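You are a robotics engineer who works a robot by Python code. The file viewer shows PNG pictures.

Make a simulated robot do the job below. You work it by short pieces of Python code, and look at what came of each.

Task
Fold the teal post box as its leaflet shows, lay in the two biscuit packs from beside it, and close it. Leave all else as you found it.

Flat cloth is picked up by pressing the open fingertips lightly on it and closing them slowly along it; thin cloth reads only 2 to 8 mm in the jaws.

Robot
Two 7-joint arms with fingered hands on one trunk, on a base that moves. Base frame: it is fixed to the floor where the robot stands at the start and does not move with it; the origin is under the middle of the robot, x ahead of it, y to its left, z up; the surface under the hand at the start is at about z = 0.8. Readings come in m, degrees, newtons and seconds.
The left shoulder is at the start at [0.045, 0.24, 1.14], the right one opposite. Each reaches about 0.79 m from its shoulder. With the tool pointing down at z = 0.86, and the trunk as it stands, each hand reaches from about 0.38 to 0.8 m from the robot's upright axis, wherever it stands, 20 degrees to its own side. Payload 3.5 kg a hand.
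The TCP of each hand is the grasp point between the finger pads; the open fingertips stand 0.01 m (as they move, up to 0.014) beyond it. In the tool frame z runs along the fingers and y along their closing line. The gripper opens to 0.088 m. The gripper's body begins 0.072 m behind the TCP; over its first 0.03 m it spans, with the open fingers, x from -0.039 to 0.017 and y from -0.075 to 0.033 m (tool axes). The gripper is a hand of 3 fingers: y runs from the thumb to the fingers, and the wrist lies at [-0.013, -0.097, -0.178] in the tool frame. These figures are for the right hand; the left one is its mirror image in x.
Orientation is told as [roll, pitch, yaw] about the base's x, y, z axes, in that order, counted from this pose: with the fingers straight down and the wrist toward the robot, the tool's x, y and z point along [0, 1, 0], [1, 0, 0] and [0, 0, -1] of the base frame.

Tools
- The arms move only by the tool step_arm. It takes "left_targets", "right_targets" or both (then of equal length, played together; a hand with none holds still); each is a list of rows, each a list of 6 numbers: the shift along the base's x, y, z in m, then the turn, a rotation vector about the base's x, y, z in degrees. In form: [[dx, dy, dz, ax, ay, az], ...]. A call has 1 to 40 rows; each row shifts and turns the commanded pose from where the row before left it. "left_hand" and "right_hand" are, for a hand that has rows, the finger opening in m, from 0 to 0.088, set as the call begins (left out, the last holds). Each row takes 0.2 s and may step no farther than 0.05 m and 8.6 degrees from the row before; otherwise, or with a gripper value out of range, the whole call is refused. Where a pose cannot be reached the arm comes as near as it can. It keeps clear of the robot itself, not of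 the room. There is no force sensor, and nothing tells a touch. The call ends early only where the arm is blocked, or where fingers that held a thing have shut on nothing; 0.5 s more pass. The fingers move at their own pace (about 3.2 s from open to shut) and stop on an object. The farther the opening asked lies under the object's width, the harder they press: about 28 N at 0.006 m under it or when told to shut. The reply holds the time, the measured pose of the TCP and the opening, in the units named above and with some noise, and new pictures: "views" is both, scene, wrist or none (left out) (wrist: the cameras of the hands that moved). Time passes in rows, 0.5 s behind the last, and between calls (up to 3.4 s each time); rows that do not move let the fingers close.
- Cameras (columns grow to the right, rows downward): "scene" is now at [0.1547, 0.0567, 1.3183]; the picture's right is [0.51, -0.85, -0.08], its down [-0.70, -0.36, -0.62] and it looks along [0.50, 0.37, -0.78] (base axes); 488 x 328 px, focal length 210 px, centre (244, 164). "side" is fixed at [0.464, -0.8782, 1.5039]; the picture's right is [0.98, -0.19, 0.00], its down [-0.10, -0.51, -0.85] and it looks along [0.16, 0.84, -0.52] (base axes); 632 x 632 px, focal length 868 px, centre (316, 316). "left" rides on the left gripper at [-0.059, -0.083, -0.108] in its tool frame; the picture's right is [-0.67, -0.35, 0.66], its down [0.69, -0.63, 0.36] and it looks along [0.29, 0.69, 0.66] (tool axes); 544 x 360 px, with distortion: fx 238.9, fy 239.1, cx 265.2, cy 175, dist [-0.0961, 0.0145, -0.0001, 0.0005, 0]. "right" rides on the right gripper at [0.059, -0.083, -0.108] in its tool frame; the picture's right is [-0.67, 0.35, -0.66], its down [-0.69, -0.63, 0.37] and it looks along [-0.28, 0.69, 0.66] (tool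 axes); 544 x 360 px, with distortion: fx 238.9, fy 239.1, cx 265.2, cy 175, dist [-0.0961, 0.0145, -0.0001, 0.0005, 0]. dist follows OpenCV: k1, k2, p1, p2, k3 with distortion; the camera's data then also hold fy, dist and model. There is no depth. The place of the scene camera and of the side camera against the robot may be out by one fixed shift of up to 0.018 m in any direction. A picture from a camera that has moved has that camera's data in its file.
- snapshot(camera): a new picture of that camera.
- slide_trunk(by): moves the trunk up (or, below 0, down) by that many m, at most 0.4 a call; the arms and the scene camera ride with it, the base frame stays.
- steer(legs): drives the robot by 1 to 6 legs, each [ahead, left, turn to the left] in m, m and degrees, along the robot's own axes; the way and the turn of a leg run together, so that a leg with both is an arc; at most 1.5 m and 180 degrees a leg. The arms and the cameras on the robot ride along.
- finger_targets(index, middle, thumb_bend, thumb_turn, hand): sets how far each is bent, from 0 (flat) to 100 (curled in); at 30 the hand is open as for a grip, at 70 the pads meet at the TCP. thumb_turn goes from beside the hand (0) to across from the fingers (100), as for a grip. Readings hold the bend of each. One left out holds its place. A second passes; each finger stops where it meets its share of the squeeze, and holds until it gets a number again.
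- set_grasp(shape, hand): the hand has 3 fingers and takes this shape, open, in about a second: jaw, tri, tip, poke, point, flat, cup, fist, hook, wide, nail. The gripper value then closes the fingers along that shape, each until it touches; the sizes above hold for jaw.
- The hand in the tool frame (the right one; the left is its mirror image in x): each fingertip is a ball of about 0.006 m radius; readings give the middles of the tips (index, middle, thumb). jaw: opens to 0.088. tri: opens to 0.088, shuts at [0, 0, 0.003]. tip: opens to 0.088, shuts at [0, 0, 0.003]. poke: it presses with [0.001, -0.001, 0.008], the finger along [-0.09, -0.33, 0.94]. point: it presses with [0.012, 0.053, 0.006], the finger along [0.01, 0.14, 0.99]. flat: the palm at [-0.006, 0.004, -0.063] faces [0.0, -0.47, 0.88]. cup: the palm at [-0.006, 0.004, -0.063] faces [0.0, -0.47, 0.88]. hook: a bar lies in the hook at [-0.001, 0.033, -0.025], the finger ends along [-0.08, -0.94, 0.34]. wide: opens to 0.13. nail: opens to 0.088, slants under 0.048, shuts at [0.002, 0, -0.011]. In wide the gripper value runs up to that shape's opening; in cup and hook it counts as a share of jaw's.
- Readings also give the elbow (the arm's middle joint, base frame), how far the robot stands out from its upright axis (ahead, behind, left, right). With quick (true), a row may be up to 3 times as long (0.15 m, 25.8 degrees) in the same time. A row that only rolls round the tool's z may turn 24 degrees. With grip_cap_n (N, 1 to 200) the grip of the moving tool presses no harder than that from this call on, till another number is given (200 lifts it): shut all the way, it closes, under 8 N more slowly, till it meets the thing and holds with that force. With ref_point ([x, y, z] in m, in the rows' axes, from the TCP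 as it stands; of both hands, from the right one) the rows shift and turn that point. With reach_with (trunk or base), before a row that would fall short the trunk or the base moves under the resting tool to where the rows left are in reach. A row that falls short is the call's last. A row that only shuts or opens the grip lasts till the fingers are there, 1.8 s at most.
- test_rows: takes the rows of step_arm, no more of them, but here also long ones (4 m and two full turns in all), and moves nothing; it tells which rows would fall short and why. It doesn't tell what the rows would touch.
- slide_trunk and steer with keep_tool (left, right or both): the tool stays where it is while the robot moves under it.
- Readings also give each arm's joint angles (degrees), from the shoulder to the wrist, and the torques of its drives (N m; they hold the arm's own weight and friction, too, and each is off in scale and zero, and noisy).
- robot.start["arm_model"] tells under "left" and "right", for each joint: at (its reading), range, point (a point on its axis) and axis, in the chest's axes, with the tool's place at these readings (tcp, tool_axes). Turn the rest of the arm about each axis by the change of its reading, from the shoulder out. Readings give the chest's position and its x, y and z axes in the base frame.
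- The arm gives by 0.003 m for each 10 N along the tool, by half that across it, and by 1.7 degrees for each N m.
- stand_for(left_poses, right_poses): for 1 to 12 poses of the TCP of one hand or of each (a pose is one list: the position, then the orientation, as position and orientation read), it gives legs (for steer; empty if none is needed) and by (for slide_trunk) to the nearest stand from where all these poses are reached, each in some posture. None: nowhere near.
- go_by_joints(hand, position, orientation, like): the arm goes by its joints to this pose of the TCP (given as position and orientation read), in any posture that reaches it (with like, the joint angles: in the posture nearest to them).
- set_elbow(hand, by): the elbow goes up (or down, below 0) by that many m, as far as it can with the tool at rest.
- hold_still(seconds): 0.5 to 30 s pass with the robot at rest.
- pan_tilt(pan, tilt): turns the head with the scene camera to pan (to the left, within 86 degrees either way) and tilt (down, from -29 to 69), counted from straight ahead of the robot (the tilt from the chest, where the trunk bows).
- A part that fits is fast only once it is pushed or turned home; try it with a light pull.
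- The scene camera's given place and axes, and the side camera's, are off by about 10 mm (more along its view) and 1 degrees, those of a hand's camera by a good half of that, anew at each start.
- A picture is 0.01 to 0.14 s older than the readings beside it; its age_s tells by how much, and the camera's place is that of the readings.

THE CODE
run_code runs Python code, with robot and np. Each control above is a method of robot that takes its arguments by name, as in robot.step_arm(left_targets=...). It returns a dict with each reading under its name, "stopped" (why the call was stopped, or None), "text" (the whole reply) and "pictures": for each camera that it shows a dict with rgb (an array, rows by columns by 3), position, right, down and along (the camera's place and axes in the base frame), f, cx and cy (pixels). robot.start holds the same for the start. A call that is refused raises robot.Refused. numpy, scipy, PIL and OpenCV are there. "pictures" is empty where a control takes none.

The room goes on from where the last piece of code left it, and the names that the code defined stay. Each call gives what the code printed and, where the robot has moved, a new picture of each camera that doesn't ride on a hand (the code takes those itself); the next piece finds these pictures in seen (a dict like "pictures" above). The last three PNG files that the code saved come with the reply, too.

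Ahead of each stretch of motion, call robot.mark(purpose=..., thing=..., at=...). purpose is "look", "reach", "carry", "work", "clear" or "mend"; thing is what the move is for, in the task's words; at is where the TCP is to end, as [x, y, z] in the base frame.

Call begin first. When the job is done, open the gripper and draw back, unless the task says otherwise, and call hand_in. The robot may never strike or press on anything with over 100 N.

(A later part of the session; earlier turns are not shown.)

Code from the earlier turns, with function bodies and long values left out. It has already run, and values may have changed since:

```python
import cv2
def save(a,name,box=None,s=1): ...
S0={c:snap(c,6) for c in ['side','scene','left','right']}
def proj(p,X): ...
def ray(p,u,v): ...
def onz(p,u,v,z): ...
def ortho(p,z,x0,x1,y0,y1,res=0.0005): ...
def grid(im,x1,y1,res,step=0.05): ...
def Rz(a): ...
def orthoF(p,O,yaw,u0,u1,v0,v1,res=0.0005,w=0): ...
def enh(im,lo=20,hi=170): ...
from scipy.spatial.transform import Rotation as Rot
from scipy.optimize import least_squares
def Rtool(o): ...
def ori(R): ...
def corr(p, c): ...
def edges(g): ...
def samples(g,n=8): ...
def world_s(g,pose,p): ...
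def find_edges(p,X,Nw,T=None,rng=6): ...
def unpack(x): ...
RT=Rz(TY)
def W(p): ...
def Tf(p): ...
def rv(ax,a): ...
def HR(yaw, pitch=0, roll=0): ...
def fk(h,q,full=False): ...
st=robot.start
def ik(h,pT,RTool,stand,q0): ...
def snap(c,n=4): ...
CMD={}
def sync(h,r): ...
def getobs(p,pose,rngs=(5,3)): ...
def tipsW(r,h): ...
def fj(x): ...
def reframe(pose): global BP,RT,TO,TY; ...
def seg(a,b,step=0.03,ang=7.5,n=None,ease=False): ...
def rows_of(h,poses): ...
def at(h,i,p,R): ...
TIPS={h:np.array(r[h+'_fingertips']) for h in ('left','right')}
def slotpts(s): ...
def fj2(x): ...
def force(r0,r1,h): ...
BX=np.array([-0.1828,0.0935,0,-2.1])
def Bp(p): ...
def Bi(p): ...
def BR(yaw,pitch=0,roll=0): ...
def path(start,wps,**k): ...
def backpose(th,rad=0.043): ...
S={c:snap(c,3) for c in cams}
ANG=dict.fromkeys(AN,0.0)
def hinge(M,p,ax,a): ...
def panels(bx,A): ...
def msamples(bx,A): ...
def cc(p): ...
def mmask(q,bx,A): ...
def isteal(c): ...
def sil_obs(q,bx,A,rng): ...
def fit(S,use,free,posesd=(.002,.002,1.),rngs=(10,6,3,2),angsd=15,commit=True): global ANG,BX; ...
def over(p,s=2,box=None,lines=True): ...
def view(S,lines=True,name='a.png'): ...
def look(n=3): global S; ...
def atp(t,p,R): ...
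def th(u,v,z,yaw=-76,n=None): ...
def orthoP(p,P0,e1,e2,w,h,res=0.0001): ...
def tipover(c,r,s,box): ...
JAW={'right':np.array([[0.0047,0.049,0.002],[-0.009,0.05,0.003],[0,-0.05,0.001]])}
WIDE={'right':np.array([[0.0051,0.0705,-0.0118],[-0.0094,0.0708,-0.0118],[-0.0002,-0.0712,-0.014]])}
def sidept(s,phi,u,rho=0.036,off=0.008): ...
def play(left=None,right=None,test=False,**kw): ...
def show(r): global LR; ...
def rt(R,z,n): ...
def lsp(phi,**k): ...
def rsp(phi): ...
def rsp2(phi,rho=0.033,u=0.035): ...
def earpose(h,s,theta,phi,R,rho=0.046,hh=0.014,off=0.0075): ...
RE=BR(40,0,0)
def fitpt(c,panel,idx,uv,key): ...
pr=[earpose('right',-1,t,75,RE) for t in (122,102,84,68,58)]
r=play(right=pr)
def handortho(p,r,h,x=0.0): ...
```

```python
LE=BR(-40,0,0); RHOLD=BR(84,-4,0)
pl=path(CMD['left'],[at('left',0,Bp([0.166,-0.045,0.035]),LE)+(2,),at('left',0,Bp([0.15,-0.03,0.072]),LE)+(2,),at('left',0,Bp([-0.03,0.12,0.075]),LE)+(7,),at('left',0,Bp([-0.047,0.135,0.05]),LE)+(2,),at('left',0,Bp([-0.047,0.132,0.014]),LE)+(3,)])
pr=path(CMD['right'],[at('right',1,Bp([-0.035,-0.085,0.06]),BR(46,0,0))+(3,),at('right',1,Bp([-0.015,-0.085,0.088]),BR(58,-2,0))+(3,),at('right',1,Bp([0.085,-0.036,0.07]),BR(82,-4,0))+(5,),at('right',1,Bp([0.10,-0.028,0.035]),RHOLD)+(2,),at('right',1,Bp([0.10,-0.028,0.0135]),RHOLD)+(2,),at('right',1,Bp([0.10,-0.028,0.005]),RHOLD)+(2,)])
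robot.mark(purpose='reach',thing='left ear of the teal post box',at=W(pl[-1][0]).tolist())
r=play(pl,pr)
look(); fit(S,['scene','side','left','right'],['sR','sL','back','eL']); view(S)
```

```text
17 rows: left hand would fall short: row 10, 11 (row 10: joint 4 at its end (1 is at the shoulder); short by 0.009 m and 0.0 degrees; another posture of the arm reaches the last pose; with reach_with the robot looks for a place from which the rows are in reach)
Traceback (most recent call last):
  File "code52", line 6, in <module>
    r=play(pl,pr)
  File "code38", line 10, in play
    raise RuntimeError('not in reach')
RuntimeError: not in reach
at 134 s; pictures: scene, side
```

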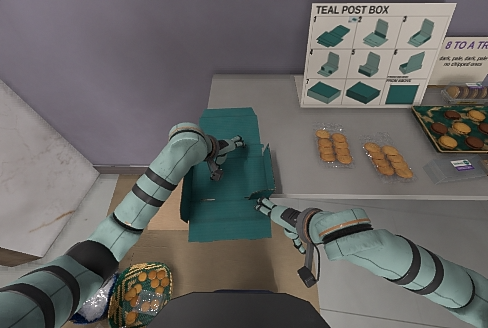

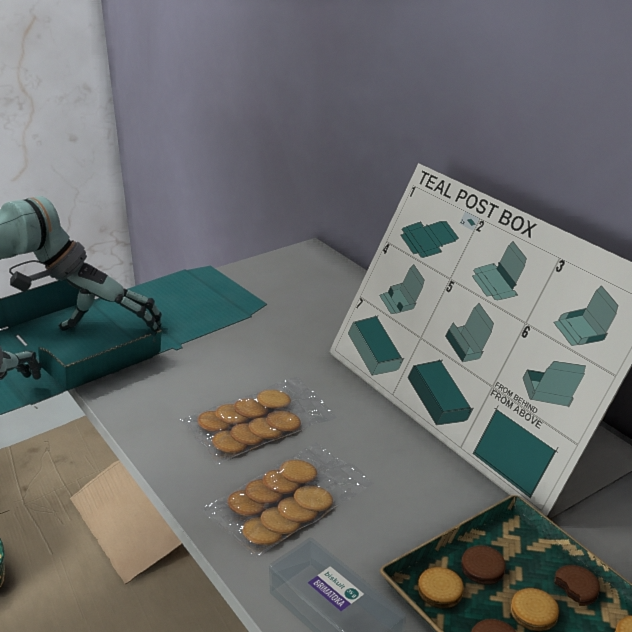

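```python
LE2=BR(-72,0,0)
pl=path(CMD['left'],[at('left',0,Bp([0.166,-0.045,0.035]),LE)+(2,),at('left',0,Bp([0.15,-0.03,0.072]),LE)+(2,),at('left',0,Bp([-0.03,0.12,0.075]),BR(-68))+(7,),at('left',0,Bp([-0.047,0.135,0.05]),LE2)+(2,),at('left',0,Bp([-0.047,0.132,0.014]),LE2)+(3,)])
r=play(pl,pr)
look(); fit(S,['scene','side','left','right'],['sR','sL','back','eL']); view(S)
```

```text
t 138.1 stopped None []
  left err [ 0.1  0.  -0.9] w 0.1299 q [  -1   32    2  129   96 -107   -9] tq [4.43, 4.99, 2.74, 3.77, 0.37, 0.36, 0.08]
    tips(box mm) [[-46.6, 131.5, 12.7], [-33.3, 135.8, 12.5], [-86.1, 268.8, 14.3]]
  right err [1.5 0.5 2.4] w 0.1299 q [ 51  32 -42  87  98 -85 -18] tq [9.59, 1.72, 3.55, 1.54, -0.75, -0.27, -0.05]
    tips(box mm) [[86.7, -26.7, 9.4], [101.1, -27.3, 8.8], [76.7, -167.7, 17.4]]
n {'scene': 147, 'side': 52, 'left': 77, 'right': 44} rms 0.64 BX [-0.1852  0.0644  0.      4.1114] {'sR': '79.4+-0.9', 'sL': '77.9+-0.5', 'back': '2.1+-0.1', 'eL': '0.6+-0.6'}
at 138 s; pictures: scene, side, a.png
```

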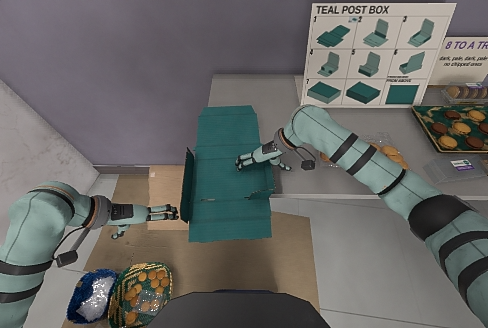

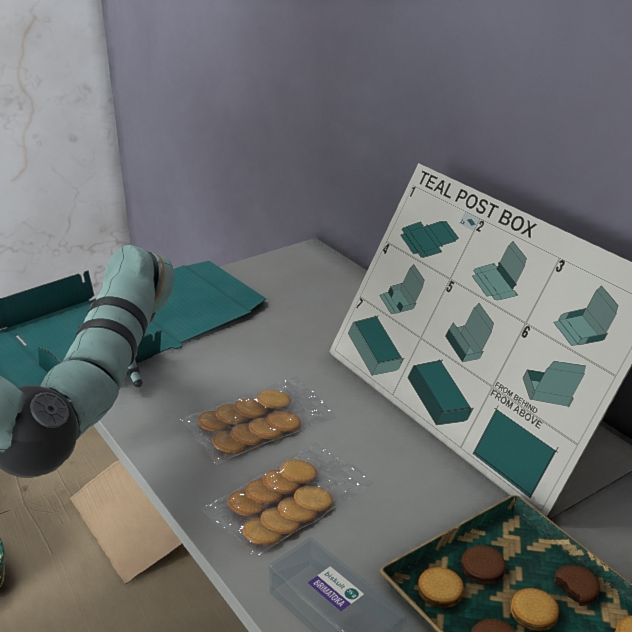

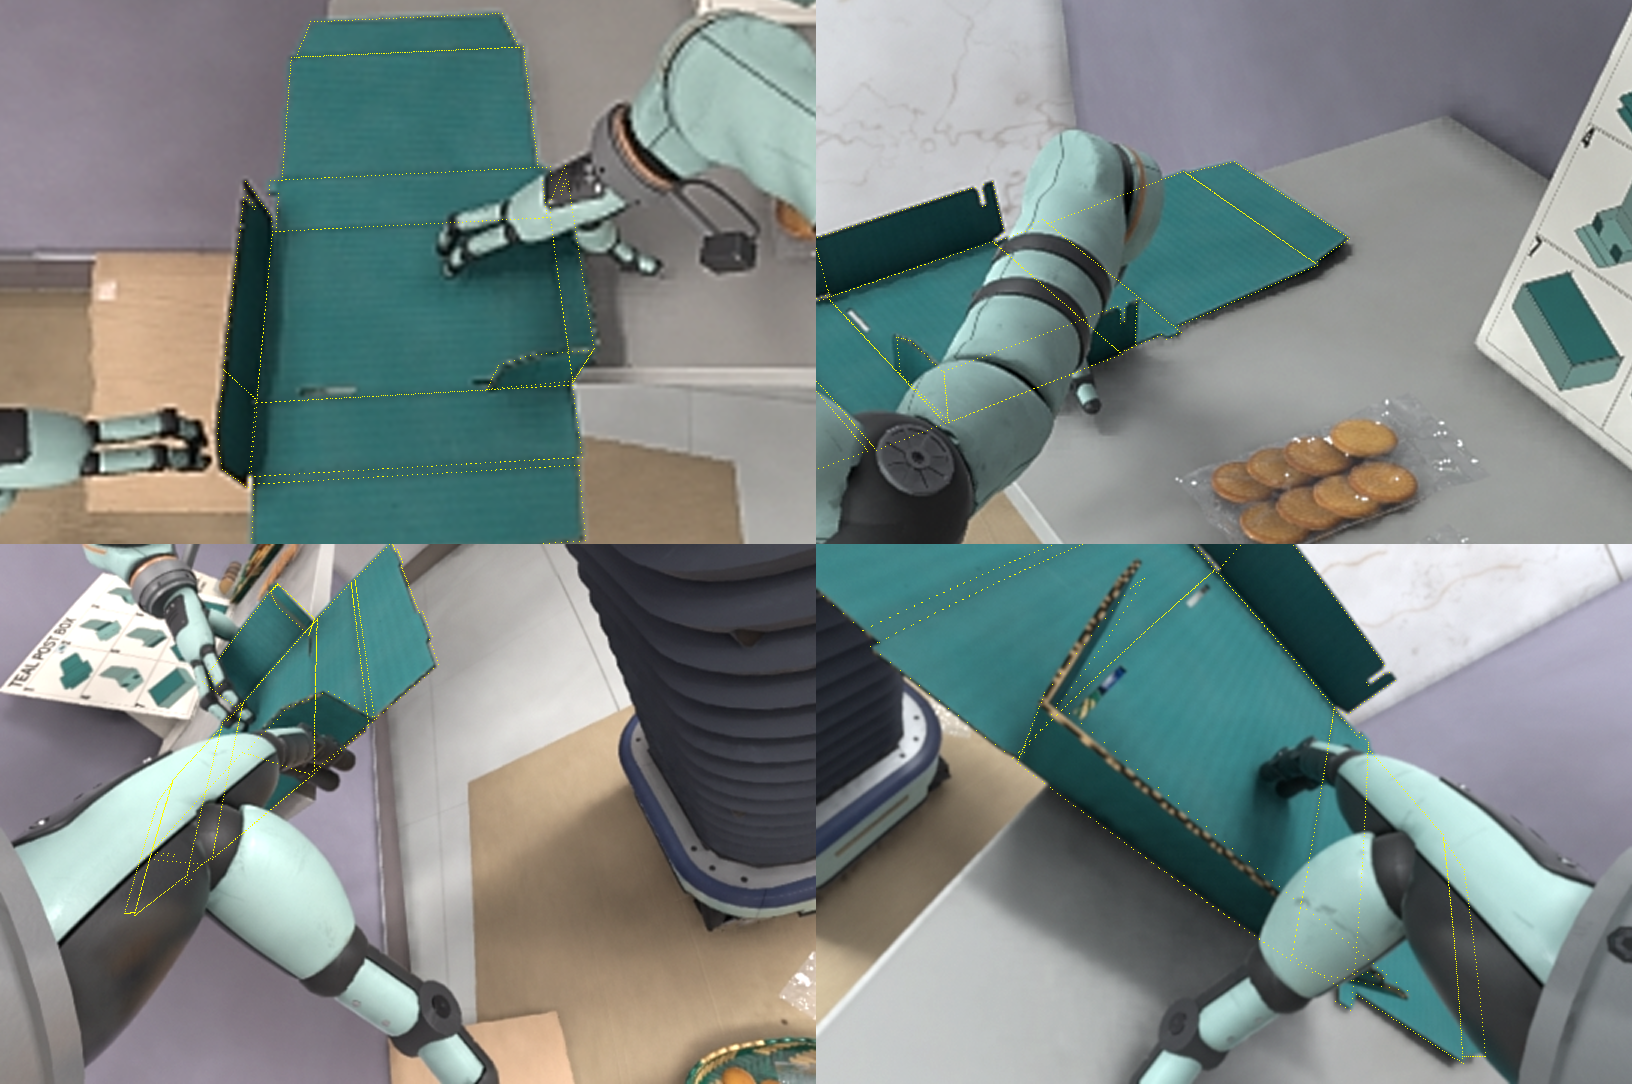

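```python
ANG['sR']=76.5
def le(t): return earpose('left',1,t,np.interp(t,[90,130],[78,74]),BR(np.interp(t,[30,125],[-72,-40])))
pl=seg(CMD['left'],le(-3),n=2)+[le(t) for t in (12,27,42,57,72,87,101,114,125,134,140)]
robot.mark(purpose='work',thing='left ear of the teal post box',at=W(pl[-1][0]).tolist())
r=play(pl)
r=robot.hold_still(seconds=4)
look(); ANG['eL']=143; fit(S,['scene','side','left','right'],['sL']); view(S,name='b.png')
r=play([le(t) for t in (122,102,84,66)])
look(); ANG['eL']=85; fit(S,['scene','side','left','right'],['sL']); view(S)
```

```text
t 141.2 stopped None []
  left err [ 2.2  0.8 -0.2] w 0.1299 q [   4   14  -12  135   58 -109   25] tq [4.18, 1.53, 1.3, 4.53, 0.02, 0.35, 0.02]
    tips(box mm) [[23.7, 64.9, 25.1], [32.7, 75.7, 24.8], [-82.8, 160.1, 26.0]]
  right err [1.2 1.3 3.3] w 0.1299 q [ 51  32 -42  87  98 -85 -18] tq [9.59, 3.0, 3.42, 0.78, -1.3, -0.57, 0.02]
    tips(box mm) [[87.1, -26.5, 10.1], [101.8, -26.9, 9.1], [76.9, -167.4, 18.6]]
n {'scene': 146, 'side': 49, 'left': 69, 'right': 49} rms 0.63 BX [-0.1846  0.064   0.      4.101 ] {'sL': '77.3+-0.4'}
t 146.3 stopped None []
  left err [-0.8  1.1  2.4] w 0.1297 q [   1   23  -10  137   75 -108   11] tq [4.62, 2.92, 2.29, 3.75, 0.34, 0.26, 0.07]
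    tips(box mm) [[-38.3, 63.9, 25.5], [-26.3, 71.1, 25.2], [-106.4, 189.6, 26.6]]
  right err [1.3 1.6 3.7] w 0.1299 q [ 51  32 -42  87  98 -85 -18] tq [9.34, 2.69, 2.75, 0.65, -1.16, -0.69, -0.09]
    tips(box mm) [[86.8, -25.8, 11.0], [100.5, -26.5, 10.0], [76.4, -166.7, 18.5]]
n {'scene': 147, 'side': 53, 'left': 74, 'right': 43} rms 0.65 BX [-0.185   0.0638  0.      4.1447] {'sL': '76.4+-0.5'}
at 146 s; pictures: scene, side, b.png, a.png
```

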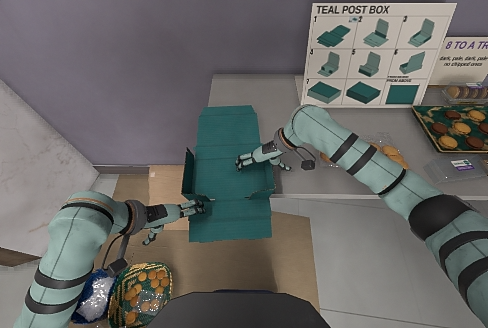

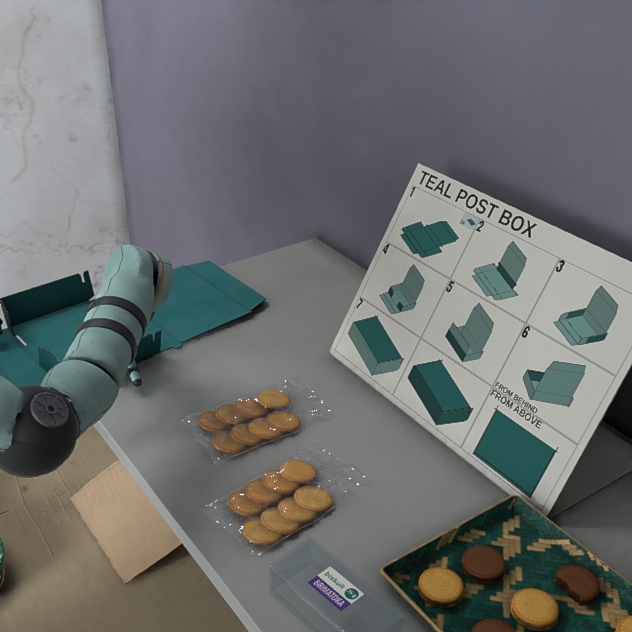

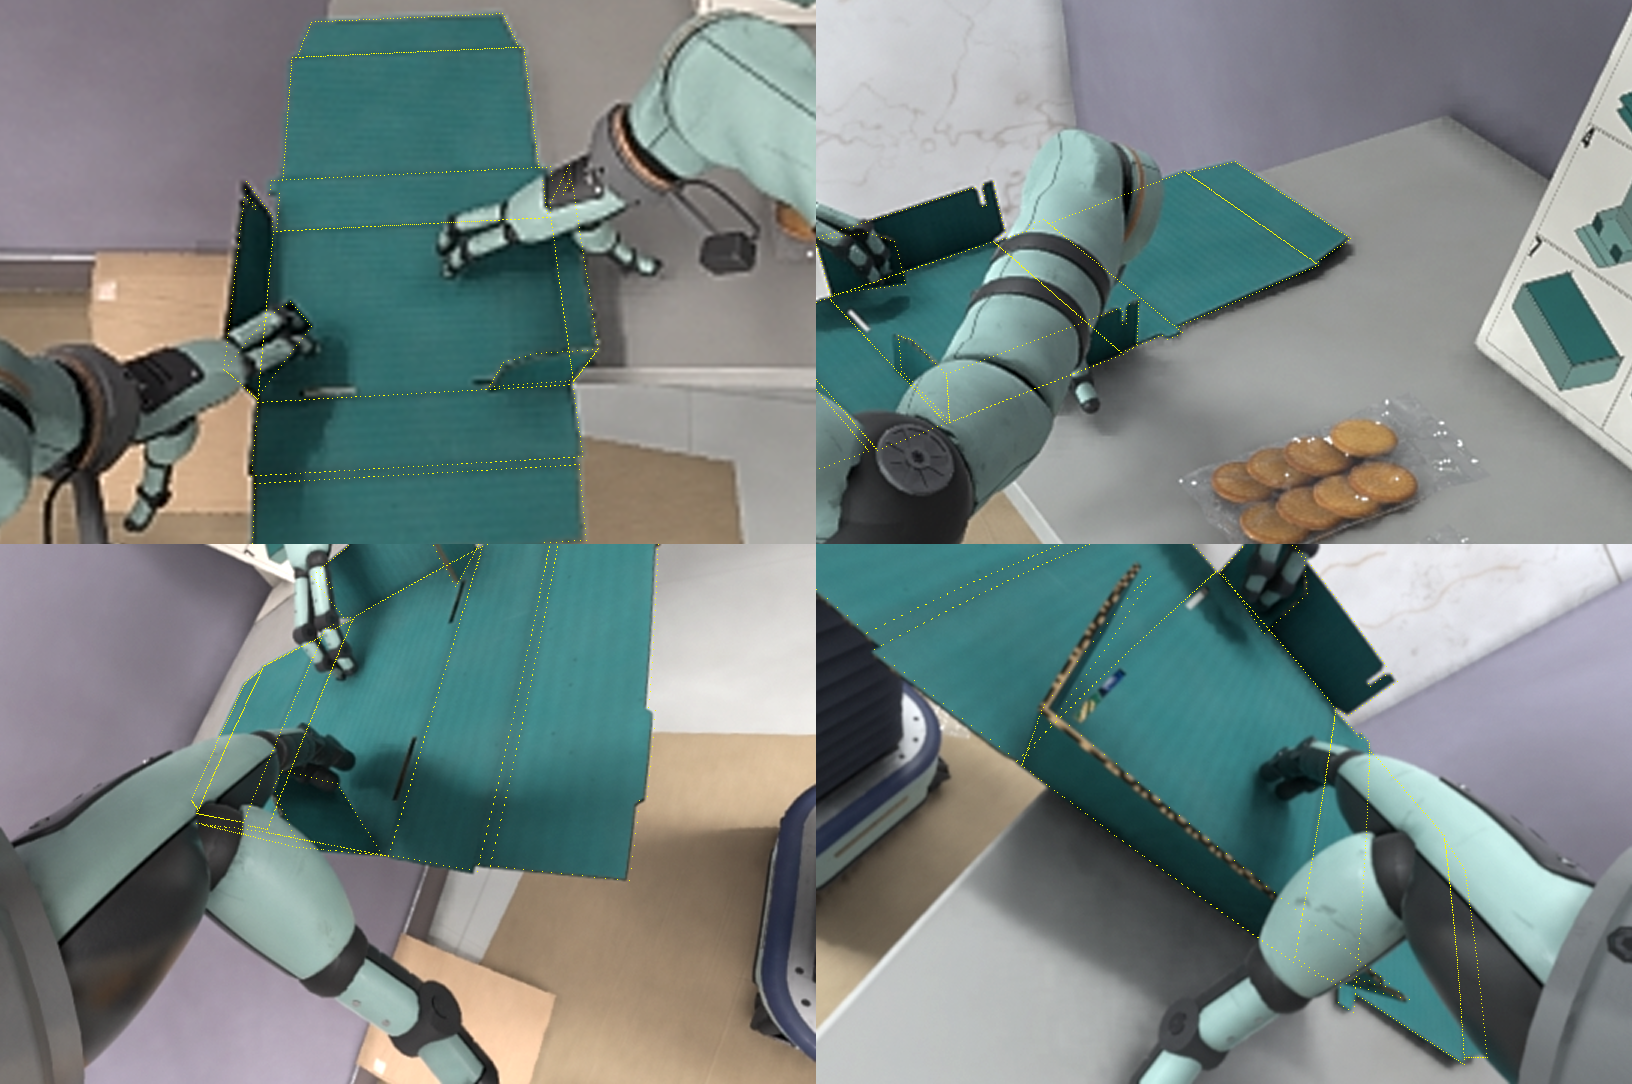

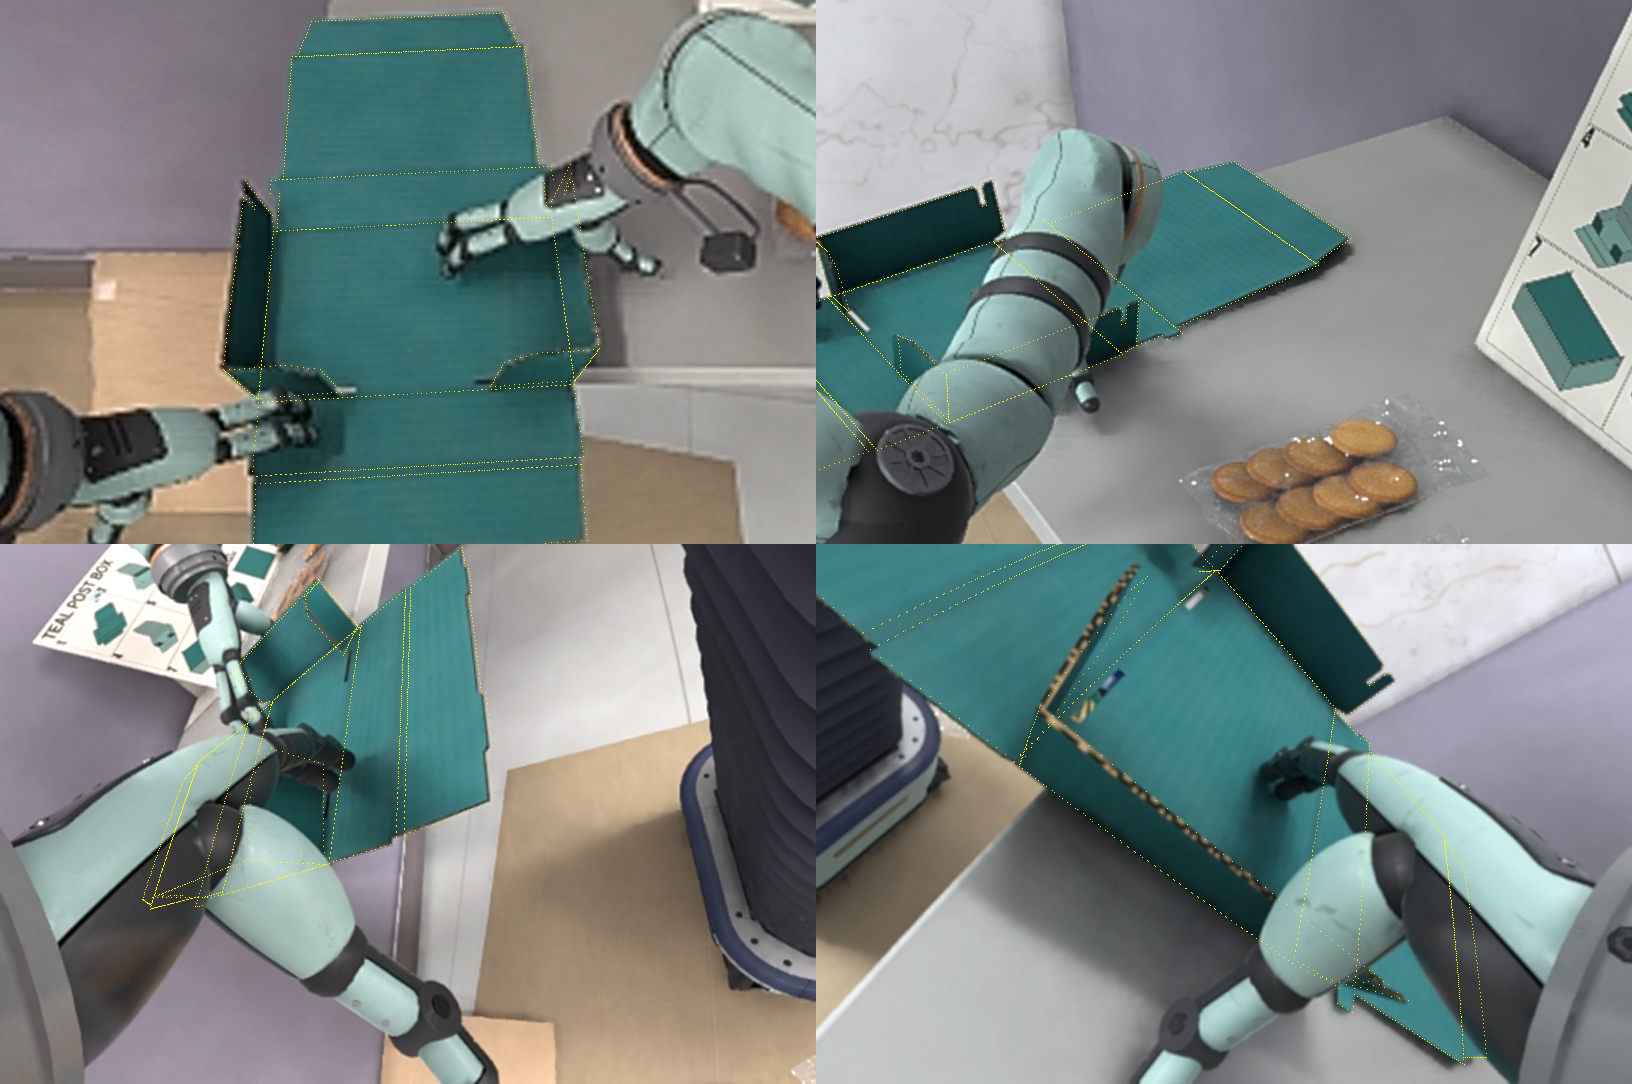

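```python
def YZ(y,z):
    y=np.array(y,float); y/=np.linalg.norm(y); z=np.array(z,float); z-=y*(y@z); z/=np.linalg.norm(z)
    return Rz(BX[3])@np.stack([np.cross(y,z),y,z],1)
TIPS['left']=0.7*JAW['left']+0.3*WIDE['left']
LCs=YZ([0.101,-0.041,0.025],[0,-0.94,-0.30]); print((Rz(BX[3]).T@LCs).round(2))
Rm=lambda t:Rot.from_rotvec(t*Rot.from_matrix(LCs@CMD['left'][1].T).as_rotvec()).as_matrix()@CMD['left'][1]
pl=path(CMD['left'],[at('left',0,Bp([-0.045,0.135,0.025]),Rm(0.1))+(3,),at('left',0,Bp([-0.01,0.16,0.025]),Rm(0.28))+(2,),at('left',0,Bp([0.15,0.15,0.005]),Rm(0.88))+(7,),at('left',0,Bp([0.178,0.128,-0.008]),LCs)+(3,)])
for p,R in pl[::2]: print(Bi(p+TIPS['left']@R.T).round(3).tolist())
robot.mark(purpose='reach',thing='back wall of the teal post box',at=W(pl[-1][0]).tolist())
r=play(pl,left_hand=0.10); TIPS['left']=np.array(r['left_fingertips']); print(TIPS['left'])
look(); fit(S,['scene','side','left','right'],['sL','back']); view(S)
```

```text
[[ 0.34  0.9  -0.26]
 [ 0.29 -0.37 -0.89]
 [-0.9   0.22 -0.38]]
[[-0.045, 0.096, 0.017], [-0.033, 0.102, 0.016], [-0.098, 0.194, 0.017]]
[[-0.045, 0.135, 0.025], [-0.033, 0.142, 0.023], [-0.101, 0.232, 0.02]]
[[-0.01, 0.16, 0.025], [0.001, 0.167, 0.02], [-0.075, 0.25, 0.009]]
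[[0.036, 0.156, 0.021], [0.046, 0.163, 0.014], [-0.038, 0.237, -0.002]]
[[0.082, 0.153, 0.016], [0.09, 0.159, 0.007], [-0.001, 0.224, -0.012]]
[[0.127, 0.151, 0.009], [0.135, 0.156, -0.002], [0.037, 0.21, -0.021]]
[[0.159, 0.143, 0.001], [0.165, 0.147, -0.011], [0.064, 0.192, -0.029]]
[[0.178, 0.128, -0.008], [0.183, 0.131, -0.021], [0.079, 0.172, -0.037]]
t 149.7 stopped None []
  left err [ 0.1  1.7 -0.3] w 0.1009 q [ 29  18  12  57 123 -91  -5] tq [10.21, 5.06, 1.43, 4.63, 0.58, 0.22, 0.06]
    tips(box mm) [[176.9, 128.5, -8.9], [182.8, 131.0, -21.4], [78.9, 171.6, -37.4]]
  right err [1.3 1.4 3.6] w 0.1299 q [ 51  32 -42  87  98 -85 -18] tq [9.43, 2.81, 3.23, 0.96, -1.09, -0.57, -0.02]
    tips(box mm) [[87.0, -25.9, 10.6], [100.7, -26.6, 9.7], [76.8, -166.8, 18.6]]
[[-0.005   0.0546 -0.0006]
 [ 0.009   0.0562  0.0004]
 [-0.0005 -0.0561 -0.0017]]
n {'scene': 151, 'side': 41, 'left': 66, 'right': 37} rms 0.66 BX [-0.1854  0.064   0.      4.1399] {'sL': '76.9+-0.5', 'back': '2.0+-0.1'}
at 150 s; pictures: scene, side, a.png
```

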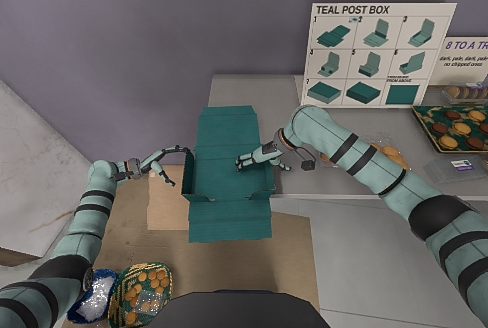

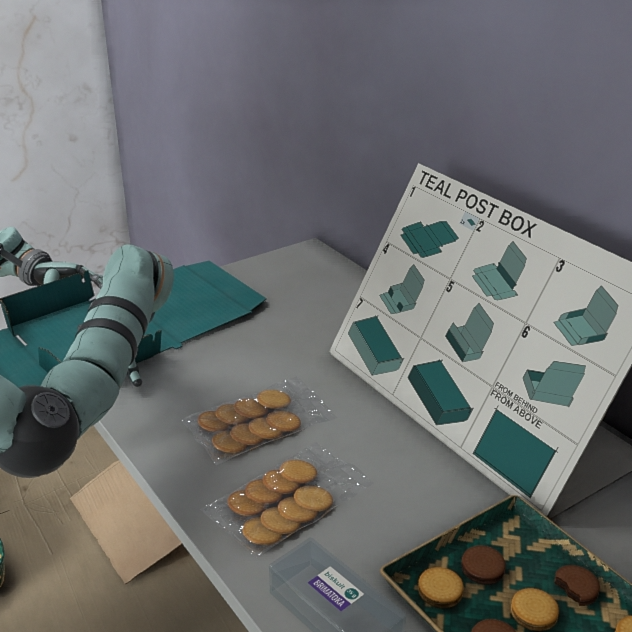

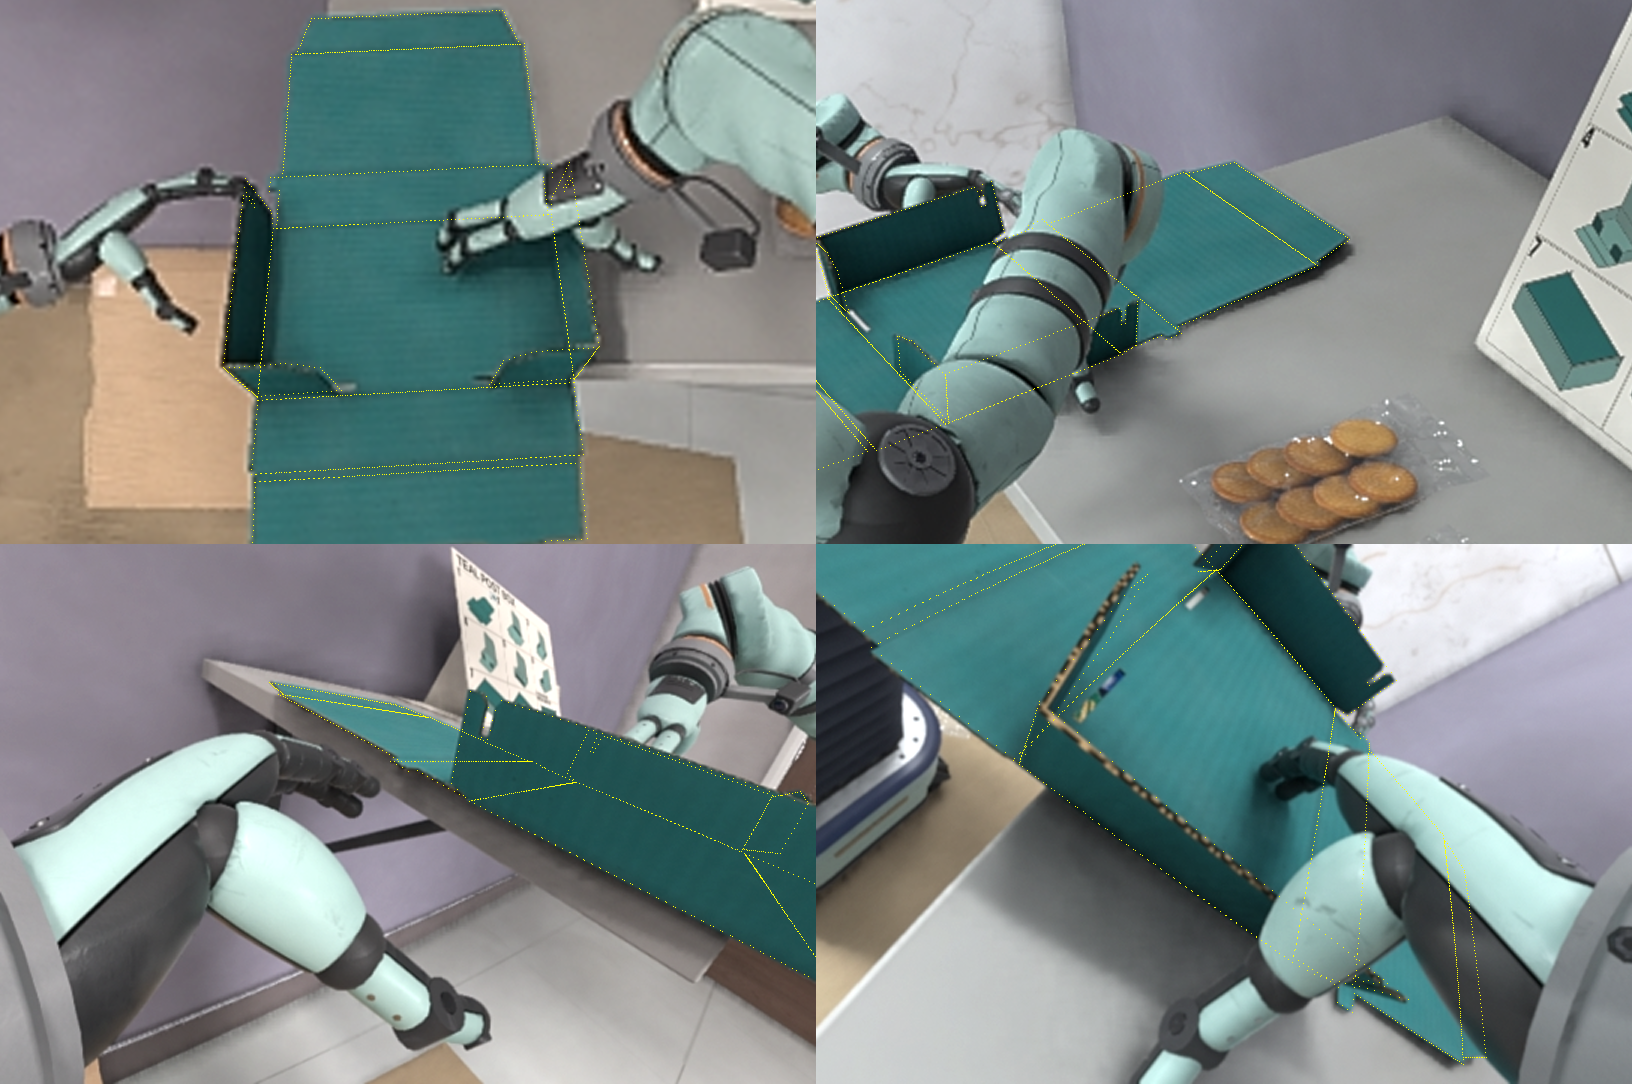

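```python
def li(u,v,z,n=1,R=None): return at('left',0,Bp([u,v,z]),LCs if R is None else R)+(n,)
pl=path(CMD['left'],[li(0.179,0.094,-0.017,3),li(0.179,0.094,-0.004),li(0.179,0.092,0.012,2),li(0.177,0.087,0.028,2),li(0.173,0.083,0.044,2),li(0.166,0.081,0.058,2),li(0.157,0.081,0.066,2),li(0.146,0.081,0.066,2)])
robot.mark(purpose='work',thing='back wall of the teal post box',at=W(pl[-1][0]).tolist())
r=play(pl); print(r['left_fingertips'])
look(); ANG['back']=86; fit(S,['scene','side','left','right'],['sL','sR','back','lid']); view(S)
```

```text
t 153.4 stopped None []
  left err [0.6 1.3 0.5] w 0.0995 q [ 21  16   7  86 115 -84  14] tq [9.36, 3.63, 1.34, 4.47, 0.61, 0.11, -0.04]
    tips(box mm) [[146.6, 82.1, 66.5], [152.6, 84.7, 54.0], [48.6, 125.3, 38.0]]
  right err [1.2 1.5 3.5] w 0.1299 q [ 51  32 -42  87  98 -85 -18] tq [9.34, 2.48, 3.41, 0.79, -1.12, -0.71, -0.09]
    tips(box mm) [[87.4, -25.9, 10.4], [101.2, -26.6, 9.4], [77.2, -166.8, 18.6]]
[[-0.005, 0.0546, -0.0006], [0.009, 0.0562, 0.0004], [-0.0005, -0.0561, -0.0017]]
n {'scene': 135, 'side': 57, 'left': 69, 'right': 34} rms 0.62 BX [-0.1867  0.0643  0.      4.1638] {'sL': '77.6+-0.6', 'sR': '75.1+-0.4', 'back': '83.3+-0.4', 'lid': '4.0+-0.5'}
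at 154 s; pictures: scene, side, a.png
```

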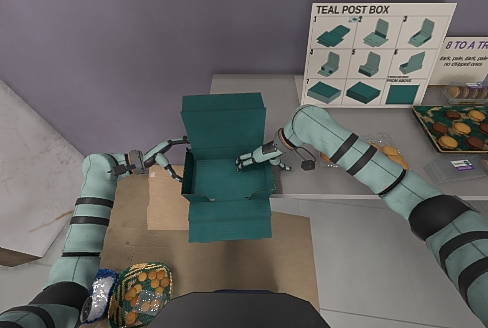

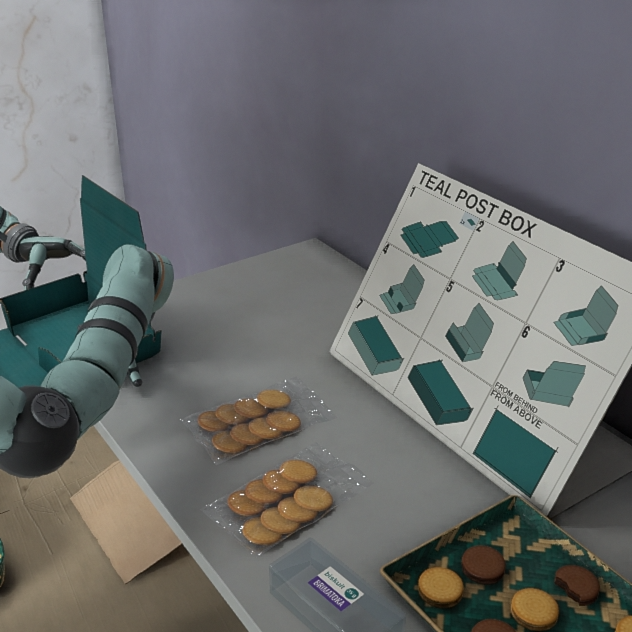

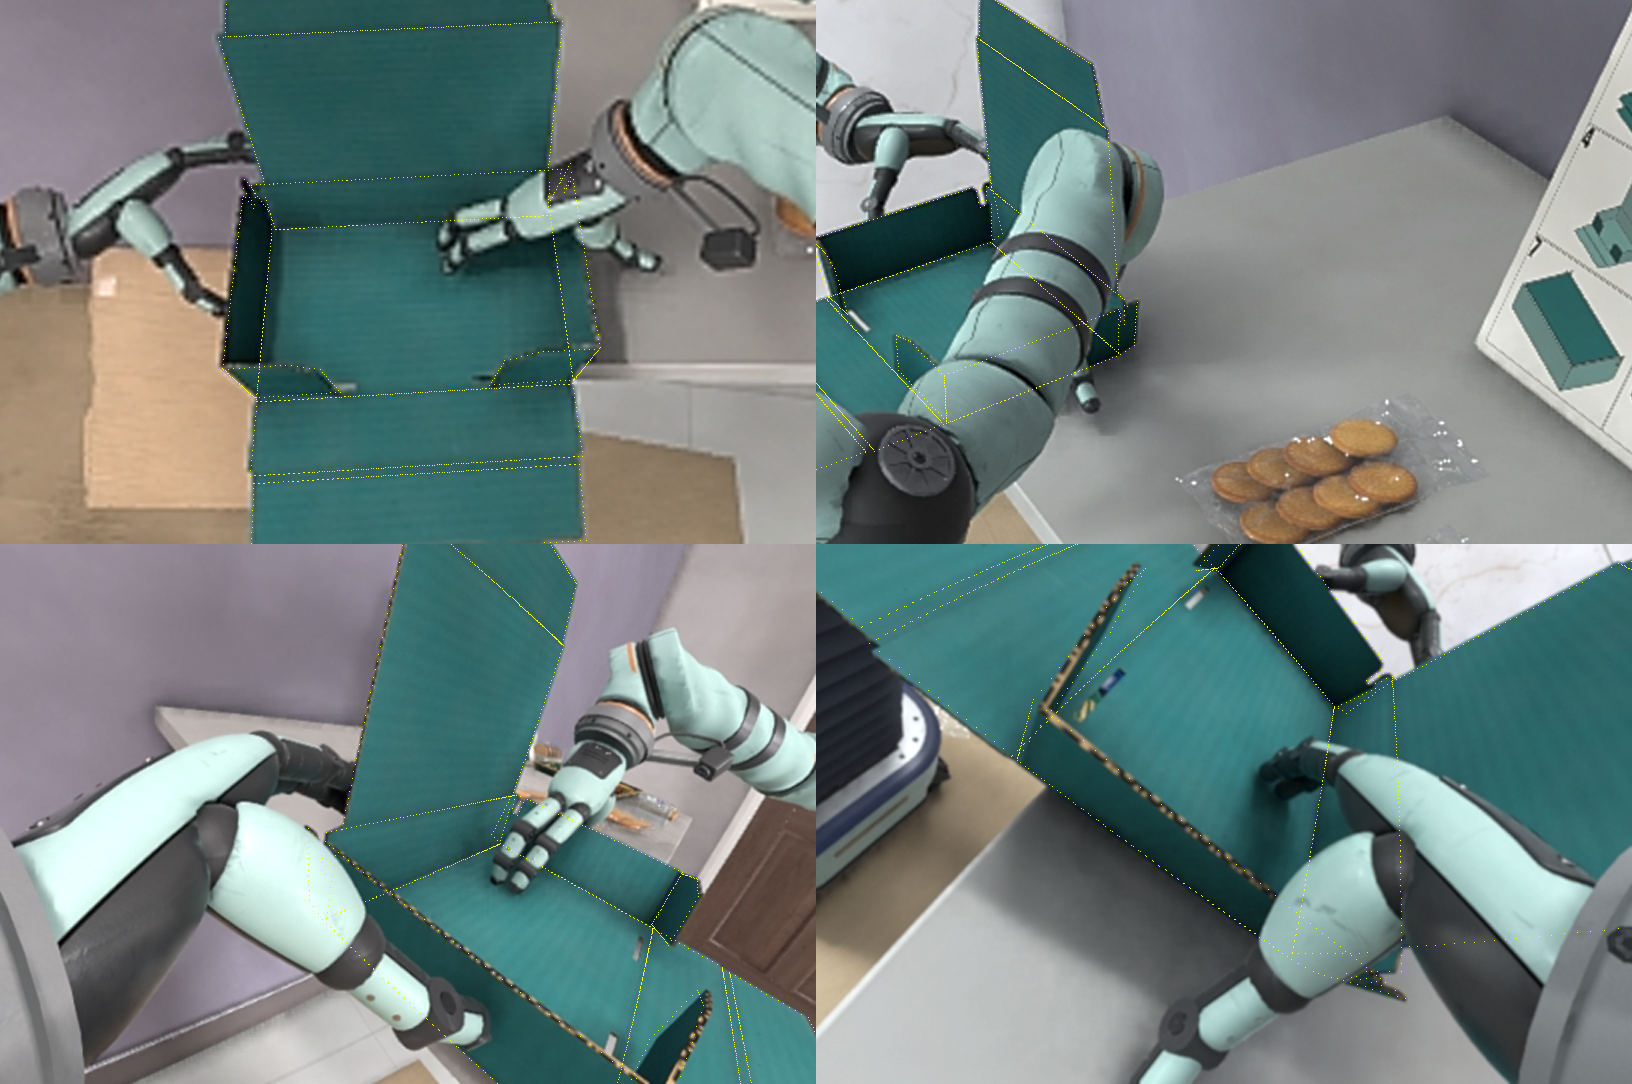

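```python
def mv(h,d,n=2): 
    return seg(CMD[h],(CMD[h][0]+Rz(BX[3])@np.array(d,float),CMD[h][1]),n=n)
r=play(mv('left',[-0.0072,0,-0.003])); print(r['left_fingertips'])
look(6); ANG['back']=89; fit(S,['scene','side','left','right'],['sL','sR','back','lid']); view(S)
save(np.hstack([over(S['right'],10,(345,65,405,125),False),over(S['right'],10,(345,260,405,320),False)]),'b.png')
```

```text
t 154.6 stopped None []
  left err [-0.1  2.5 -0.3] w 0.1022 q [ 19  16   7  88 115 -84  13] tq [8.48, 4.09, 1.87, 4.81, 0.59, 0.2, 0.01]
    tips(box mm) [[140.7, 83.2, 62.8], [146.0, 85.3, 50.2], [42.0, 126.0, 34.2]]
  right err [1.3 1.4 3.5] w 0.1299 q [ 51  32 -42  87  98 -85 -18] tq [9.44, 2.6, 3.14, 0.32, -1.19, -0.64, -0.06]
    tips(box mm) [[88.8, -26.5, 10.7], [102.5, -27.2, 9.7], [78.2, -167.4, 18.4]]
[[-0.0047, 0.0551, -0.0012], [0.009, 0.0562, 0.0004], [-0.0005, -0.0561, -0.0017]]
n {'scene': 134, 'side': 53, 'left': 60, 'right': 36} rms 0.61 BX [-0.1856  0.064   0.      4.273 ] {'sL': '77.1+-0.4', 'sR': '76.3+-0.4', 'back': '89.9+-0.4', 'lid': '2.9+-0.5'}
at 155 s; pictures: scene, side, a.png, b.png
```

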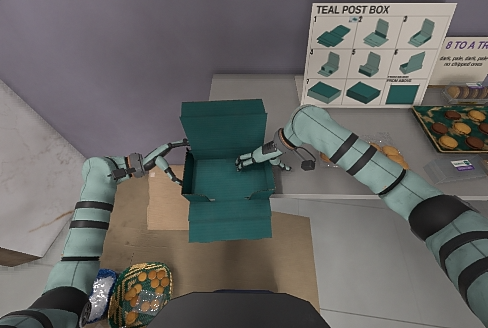

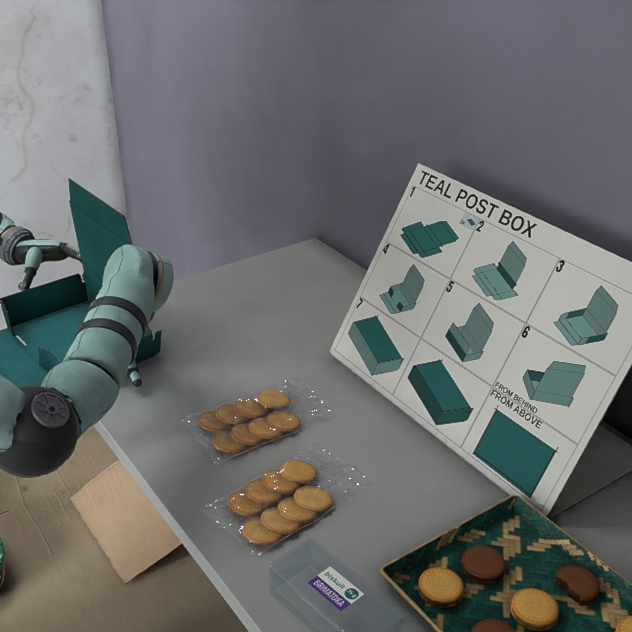

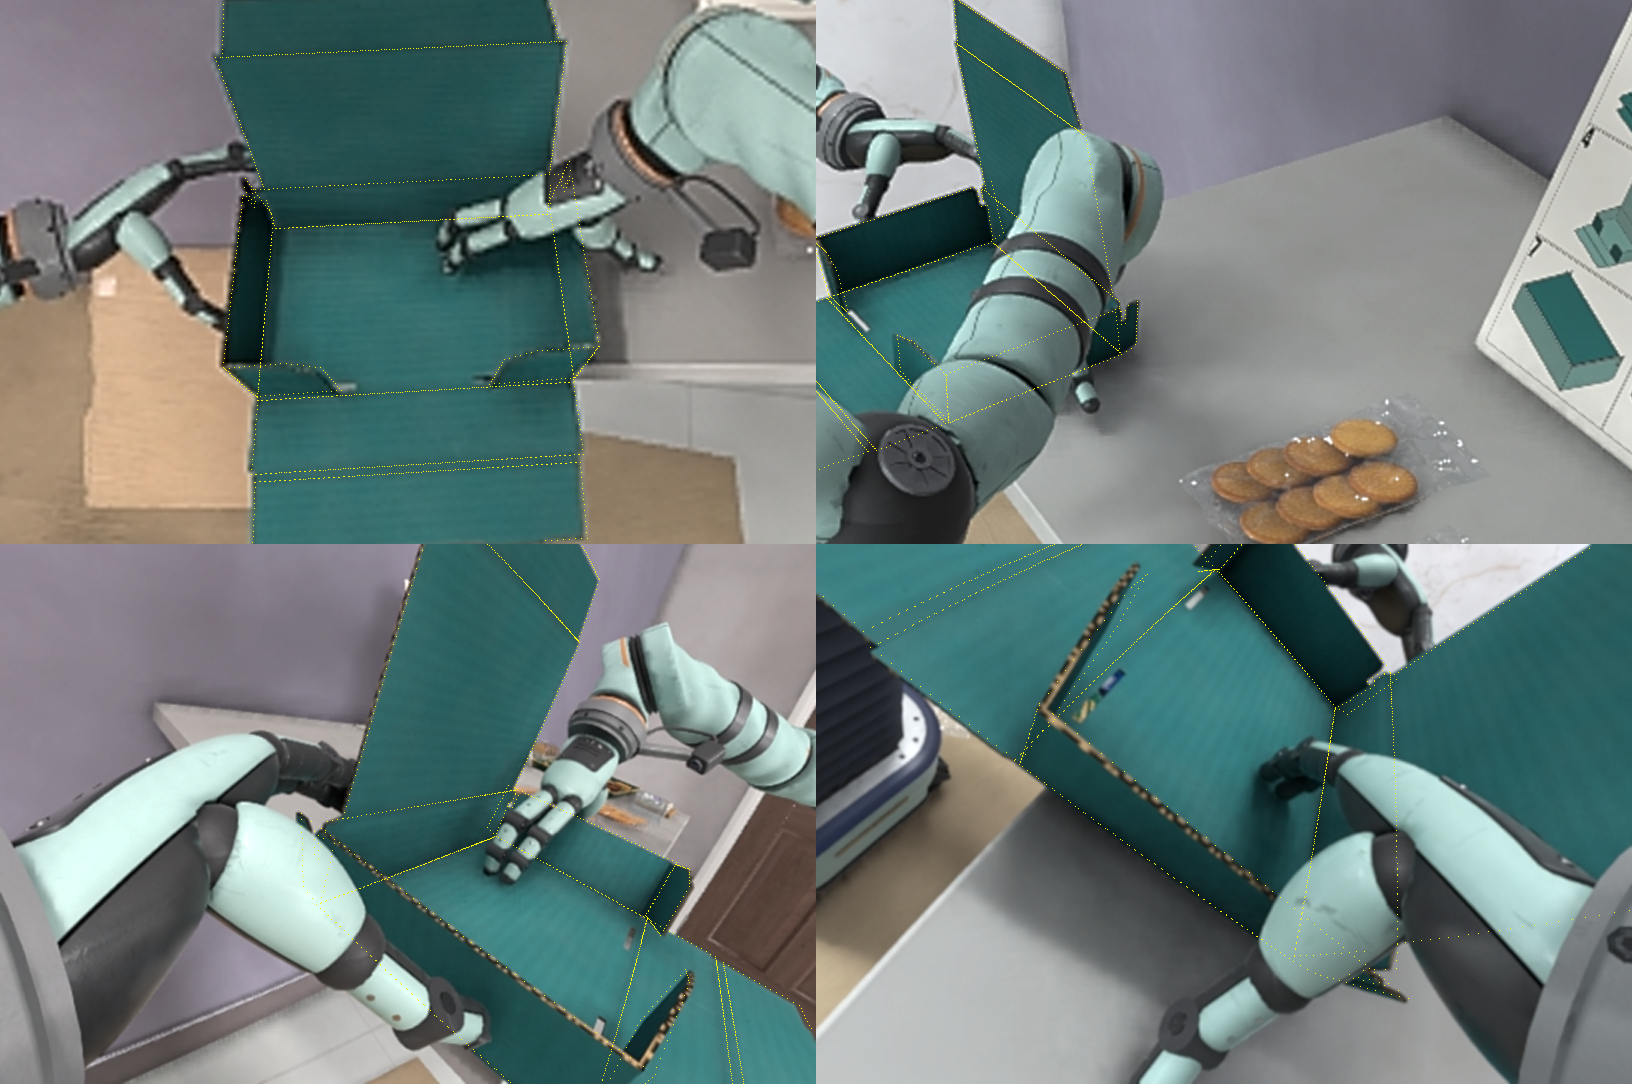

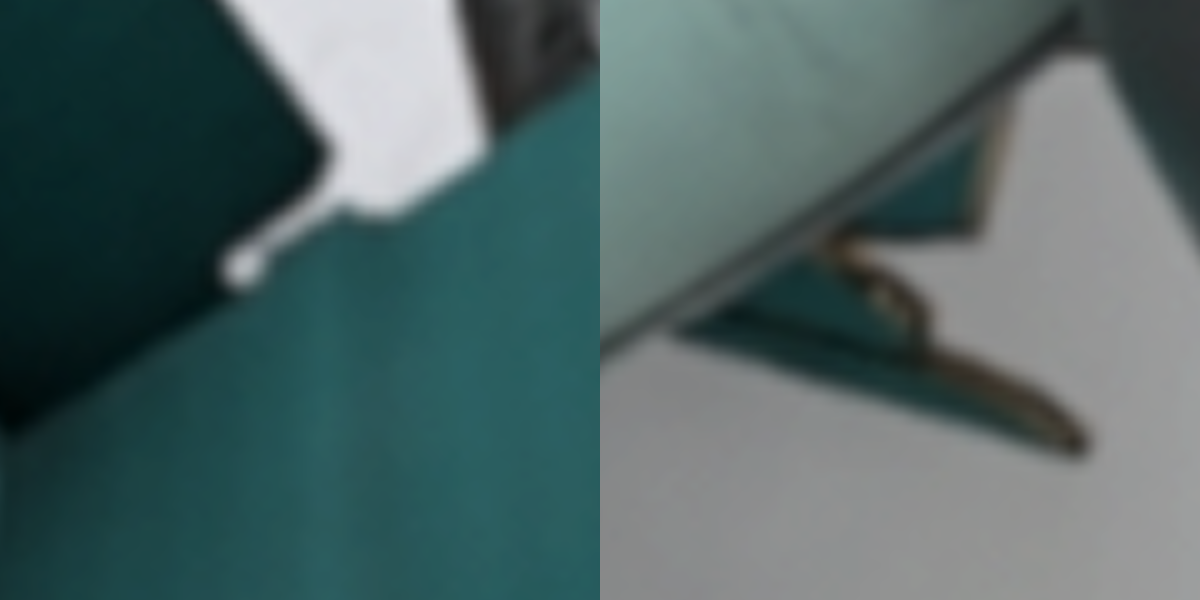

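```python
def rot_about(h,pt,ax,ang,n,start=None):
    p,R=start or CMD[h]; out=[]
    for t in np.arange(1,n+1)/n:
        Q=rv(Rz(BX[3])@np.array(ax,float),ang*t); out.append((pt+Q@(p-pt),Q@R))
    return out
def ctip(h,i): return CMD[h][0]+CMD[h][1]@TIPS[h][i]
pl=rot_about('left',ctip('left',0),[0,0,1],7.3,4)
robot.mark(purpose='work',thing='side walls of the teal post box',at=W(pl[-1][0]).tolist())
r=play(pl); print(r['left_fingertips'])
look(4); ANG['sL']=88; fit(S,['scene','side','left','right'],['sL','sR','back','lid']); view(S)
save(np.hstack([over(S['right'],10,(345,65,405,125),False),over(S['left'],10,(190,150,250,210),False)]),'b.png')
```

```text
t 155.9 stopped None []
  left err [-0.2  2.4  1.1] w 0.101 q [ 15  12   8  95 106 -77  15] tq [8.68, 1.65, 0.69, 4.7, 0.76, 0.28, 0.05]
    tips(box mm) [[138.9, 83.0, 63.7], [144.6, 86.1, 51.8], [36.6, 114.8, 34.3]]
  right err [1.  1.4 4. ] w 0.1298 q [ 51  32 -42  87  98 -85 -18] tq [9.14, 2.11, 3.25, 0.73, -1.0, -0.49, 0.01]
    tips(box mm) [[87.2, -26.3, 11.3], [101.7, -28.2, 9.9], [76.6, -167.2, 18.8]]
[[-0.0044, 0.0544, -0.0005], [0.009, 0.0562, 0.0004], [0.001, -0.0565, -0.0026]]
n {'scene': 134, 'side': 56, 'left': 60, 'right': 30} rms 0.57 BX [-0.1859  0.0621  0.      4.9094] {'sL': '80.6+-0.5', 'sR': '75.2+-0.4', 'back': '91.6+-0.5', 'lid': '3.1+-0.5'}
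at 156 s; pictures: scene, side, a.png, b.png
```

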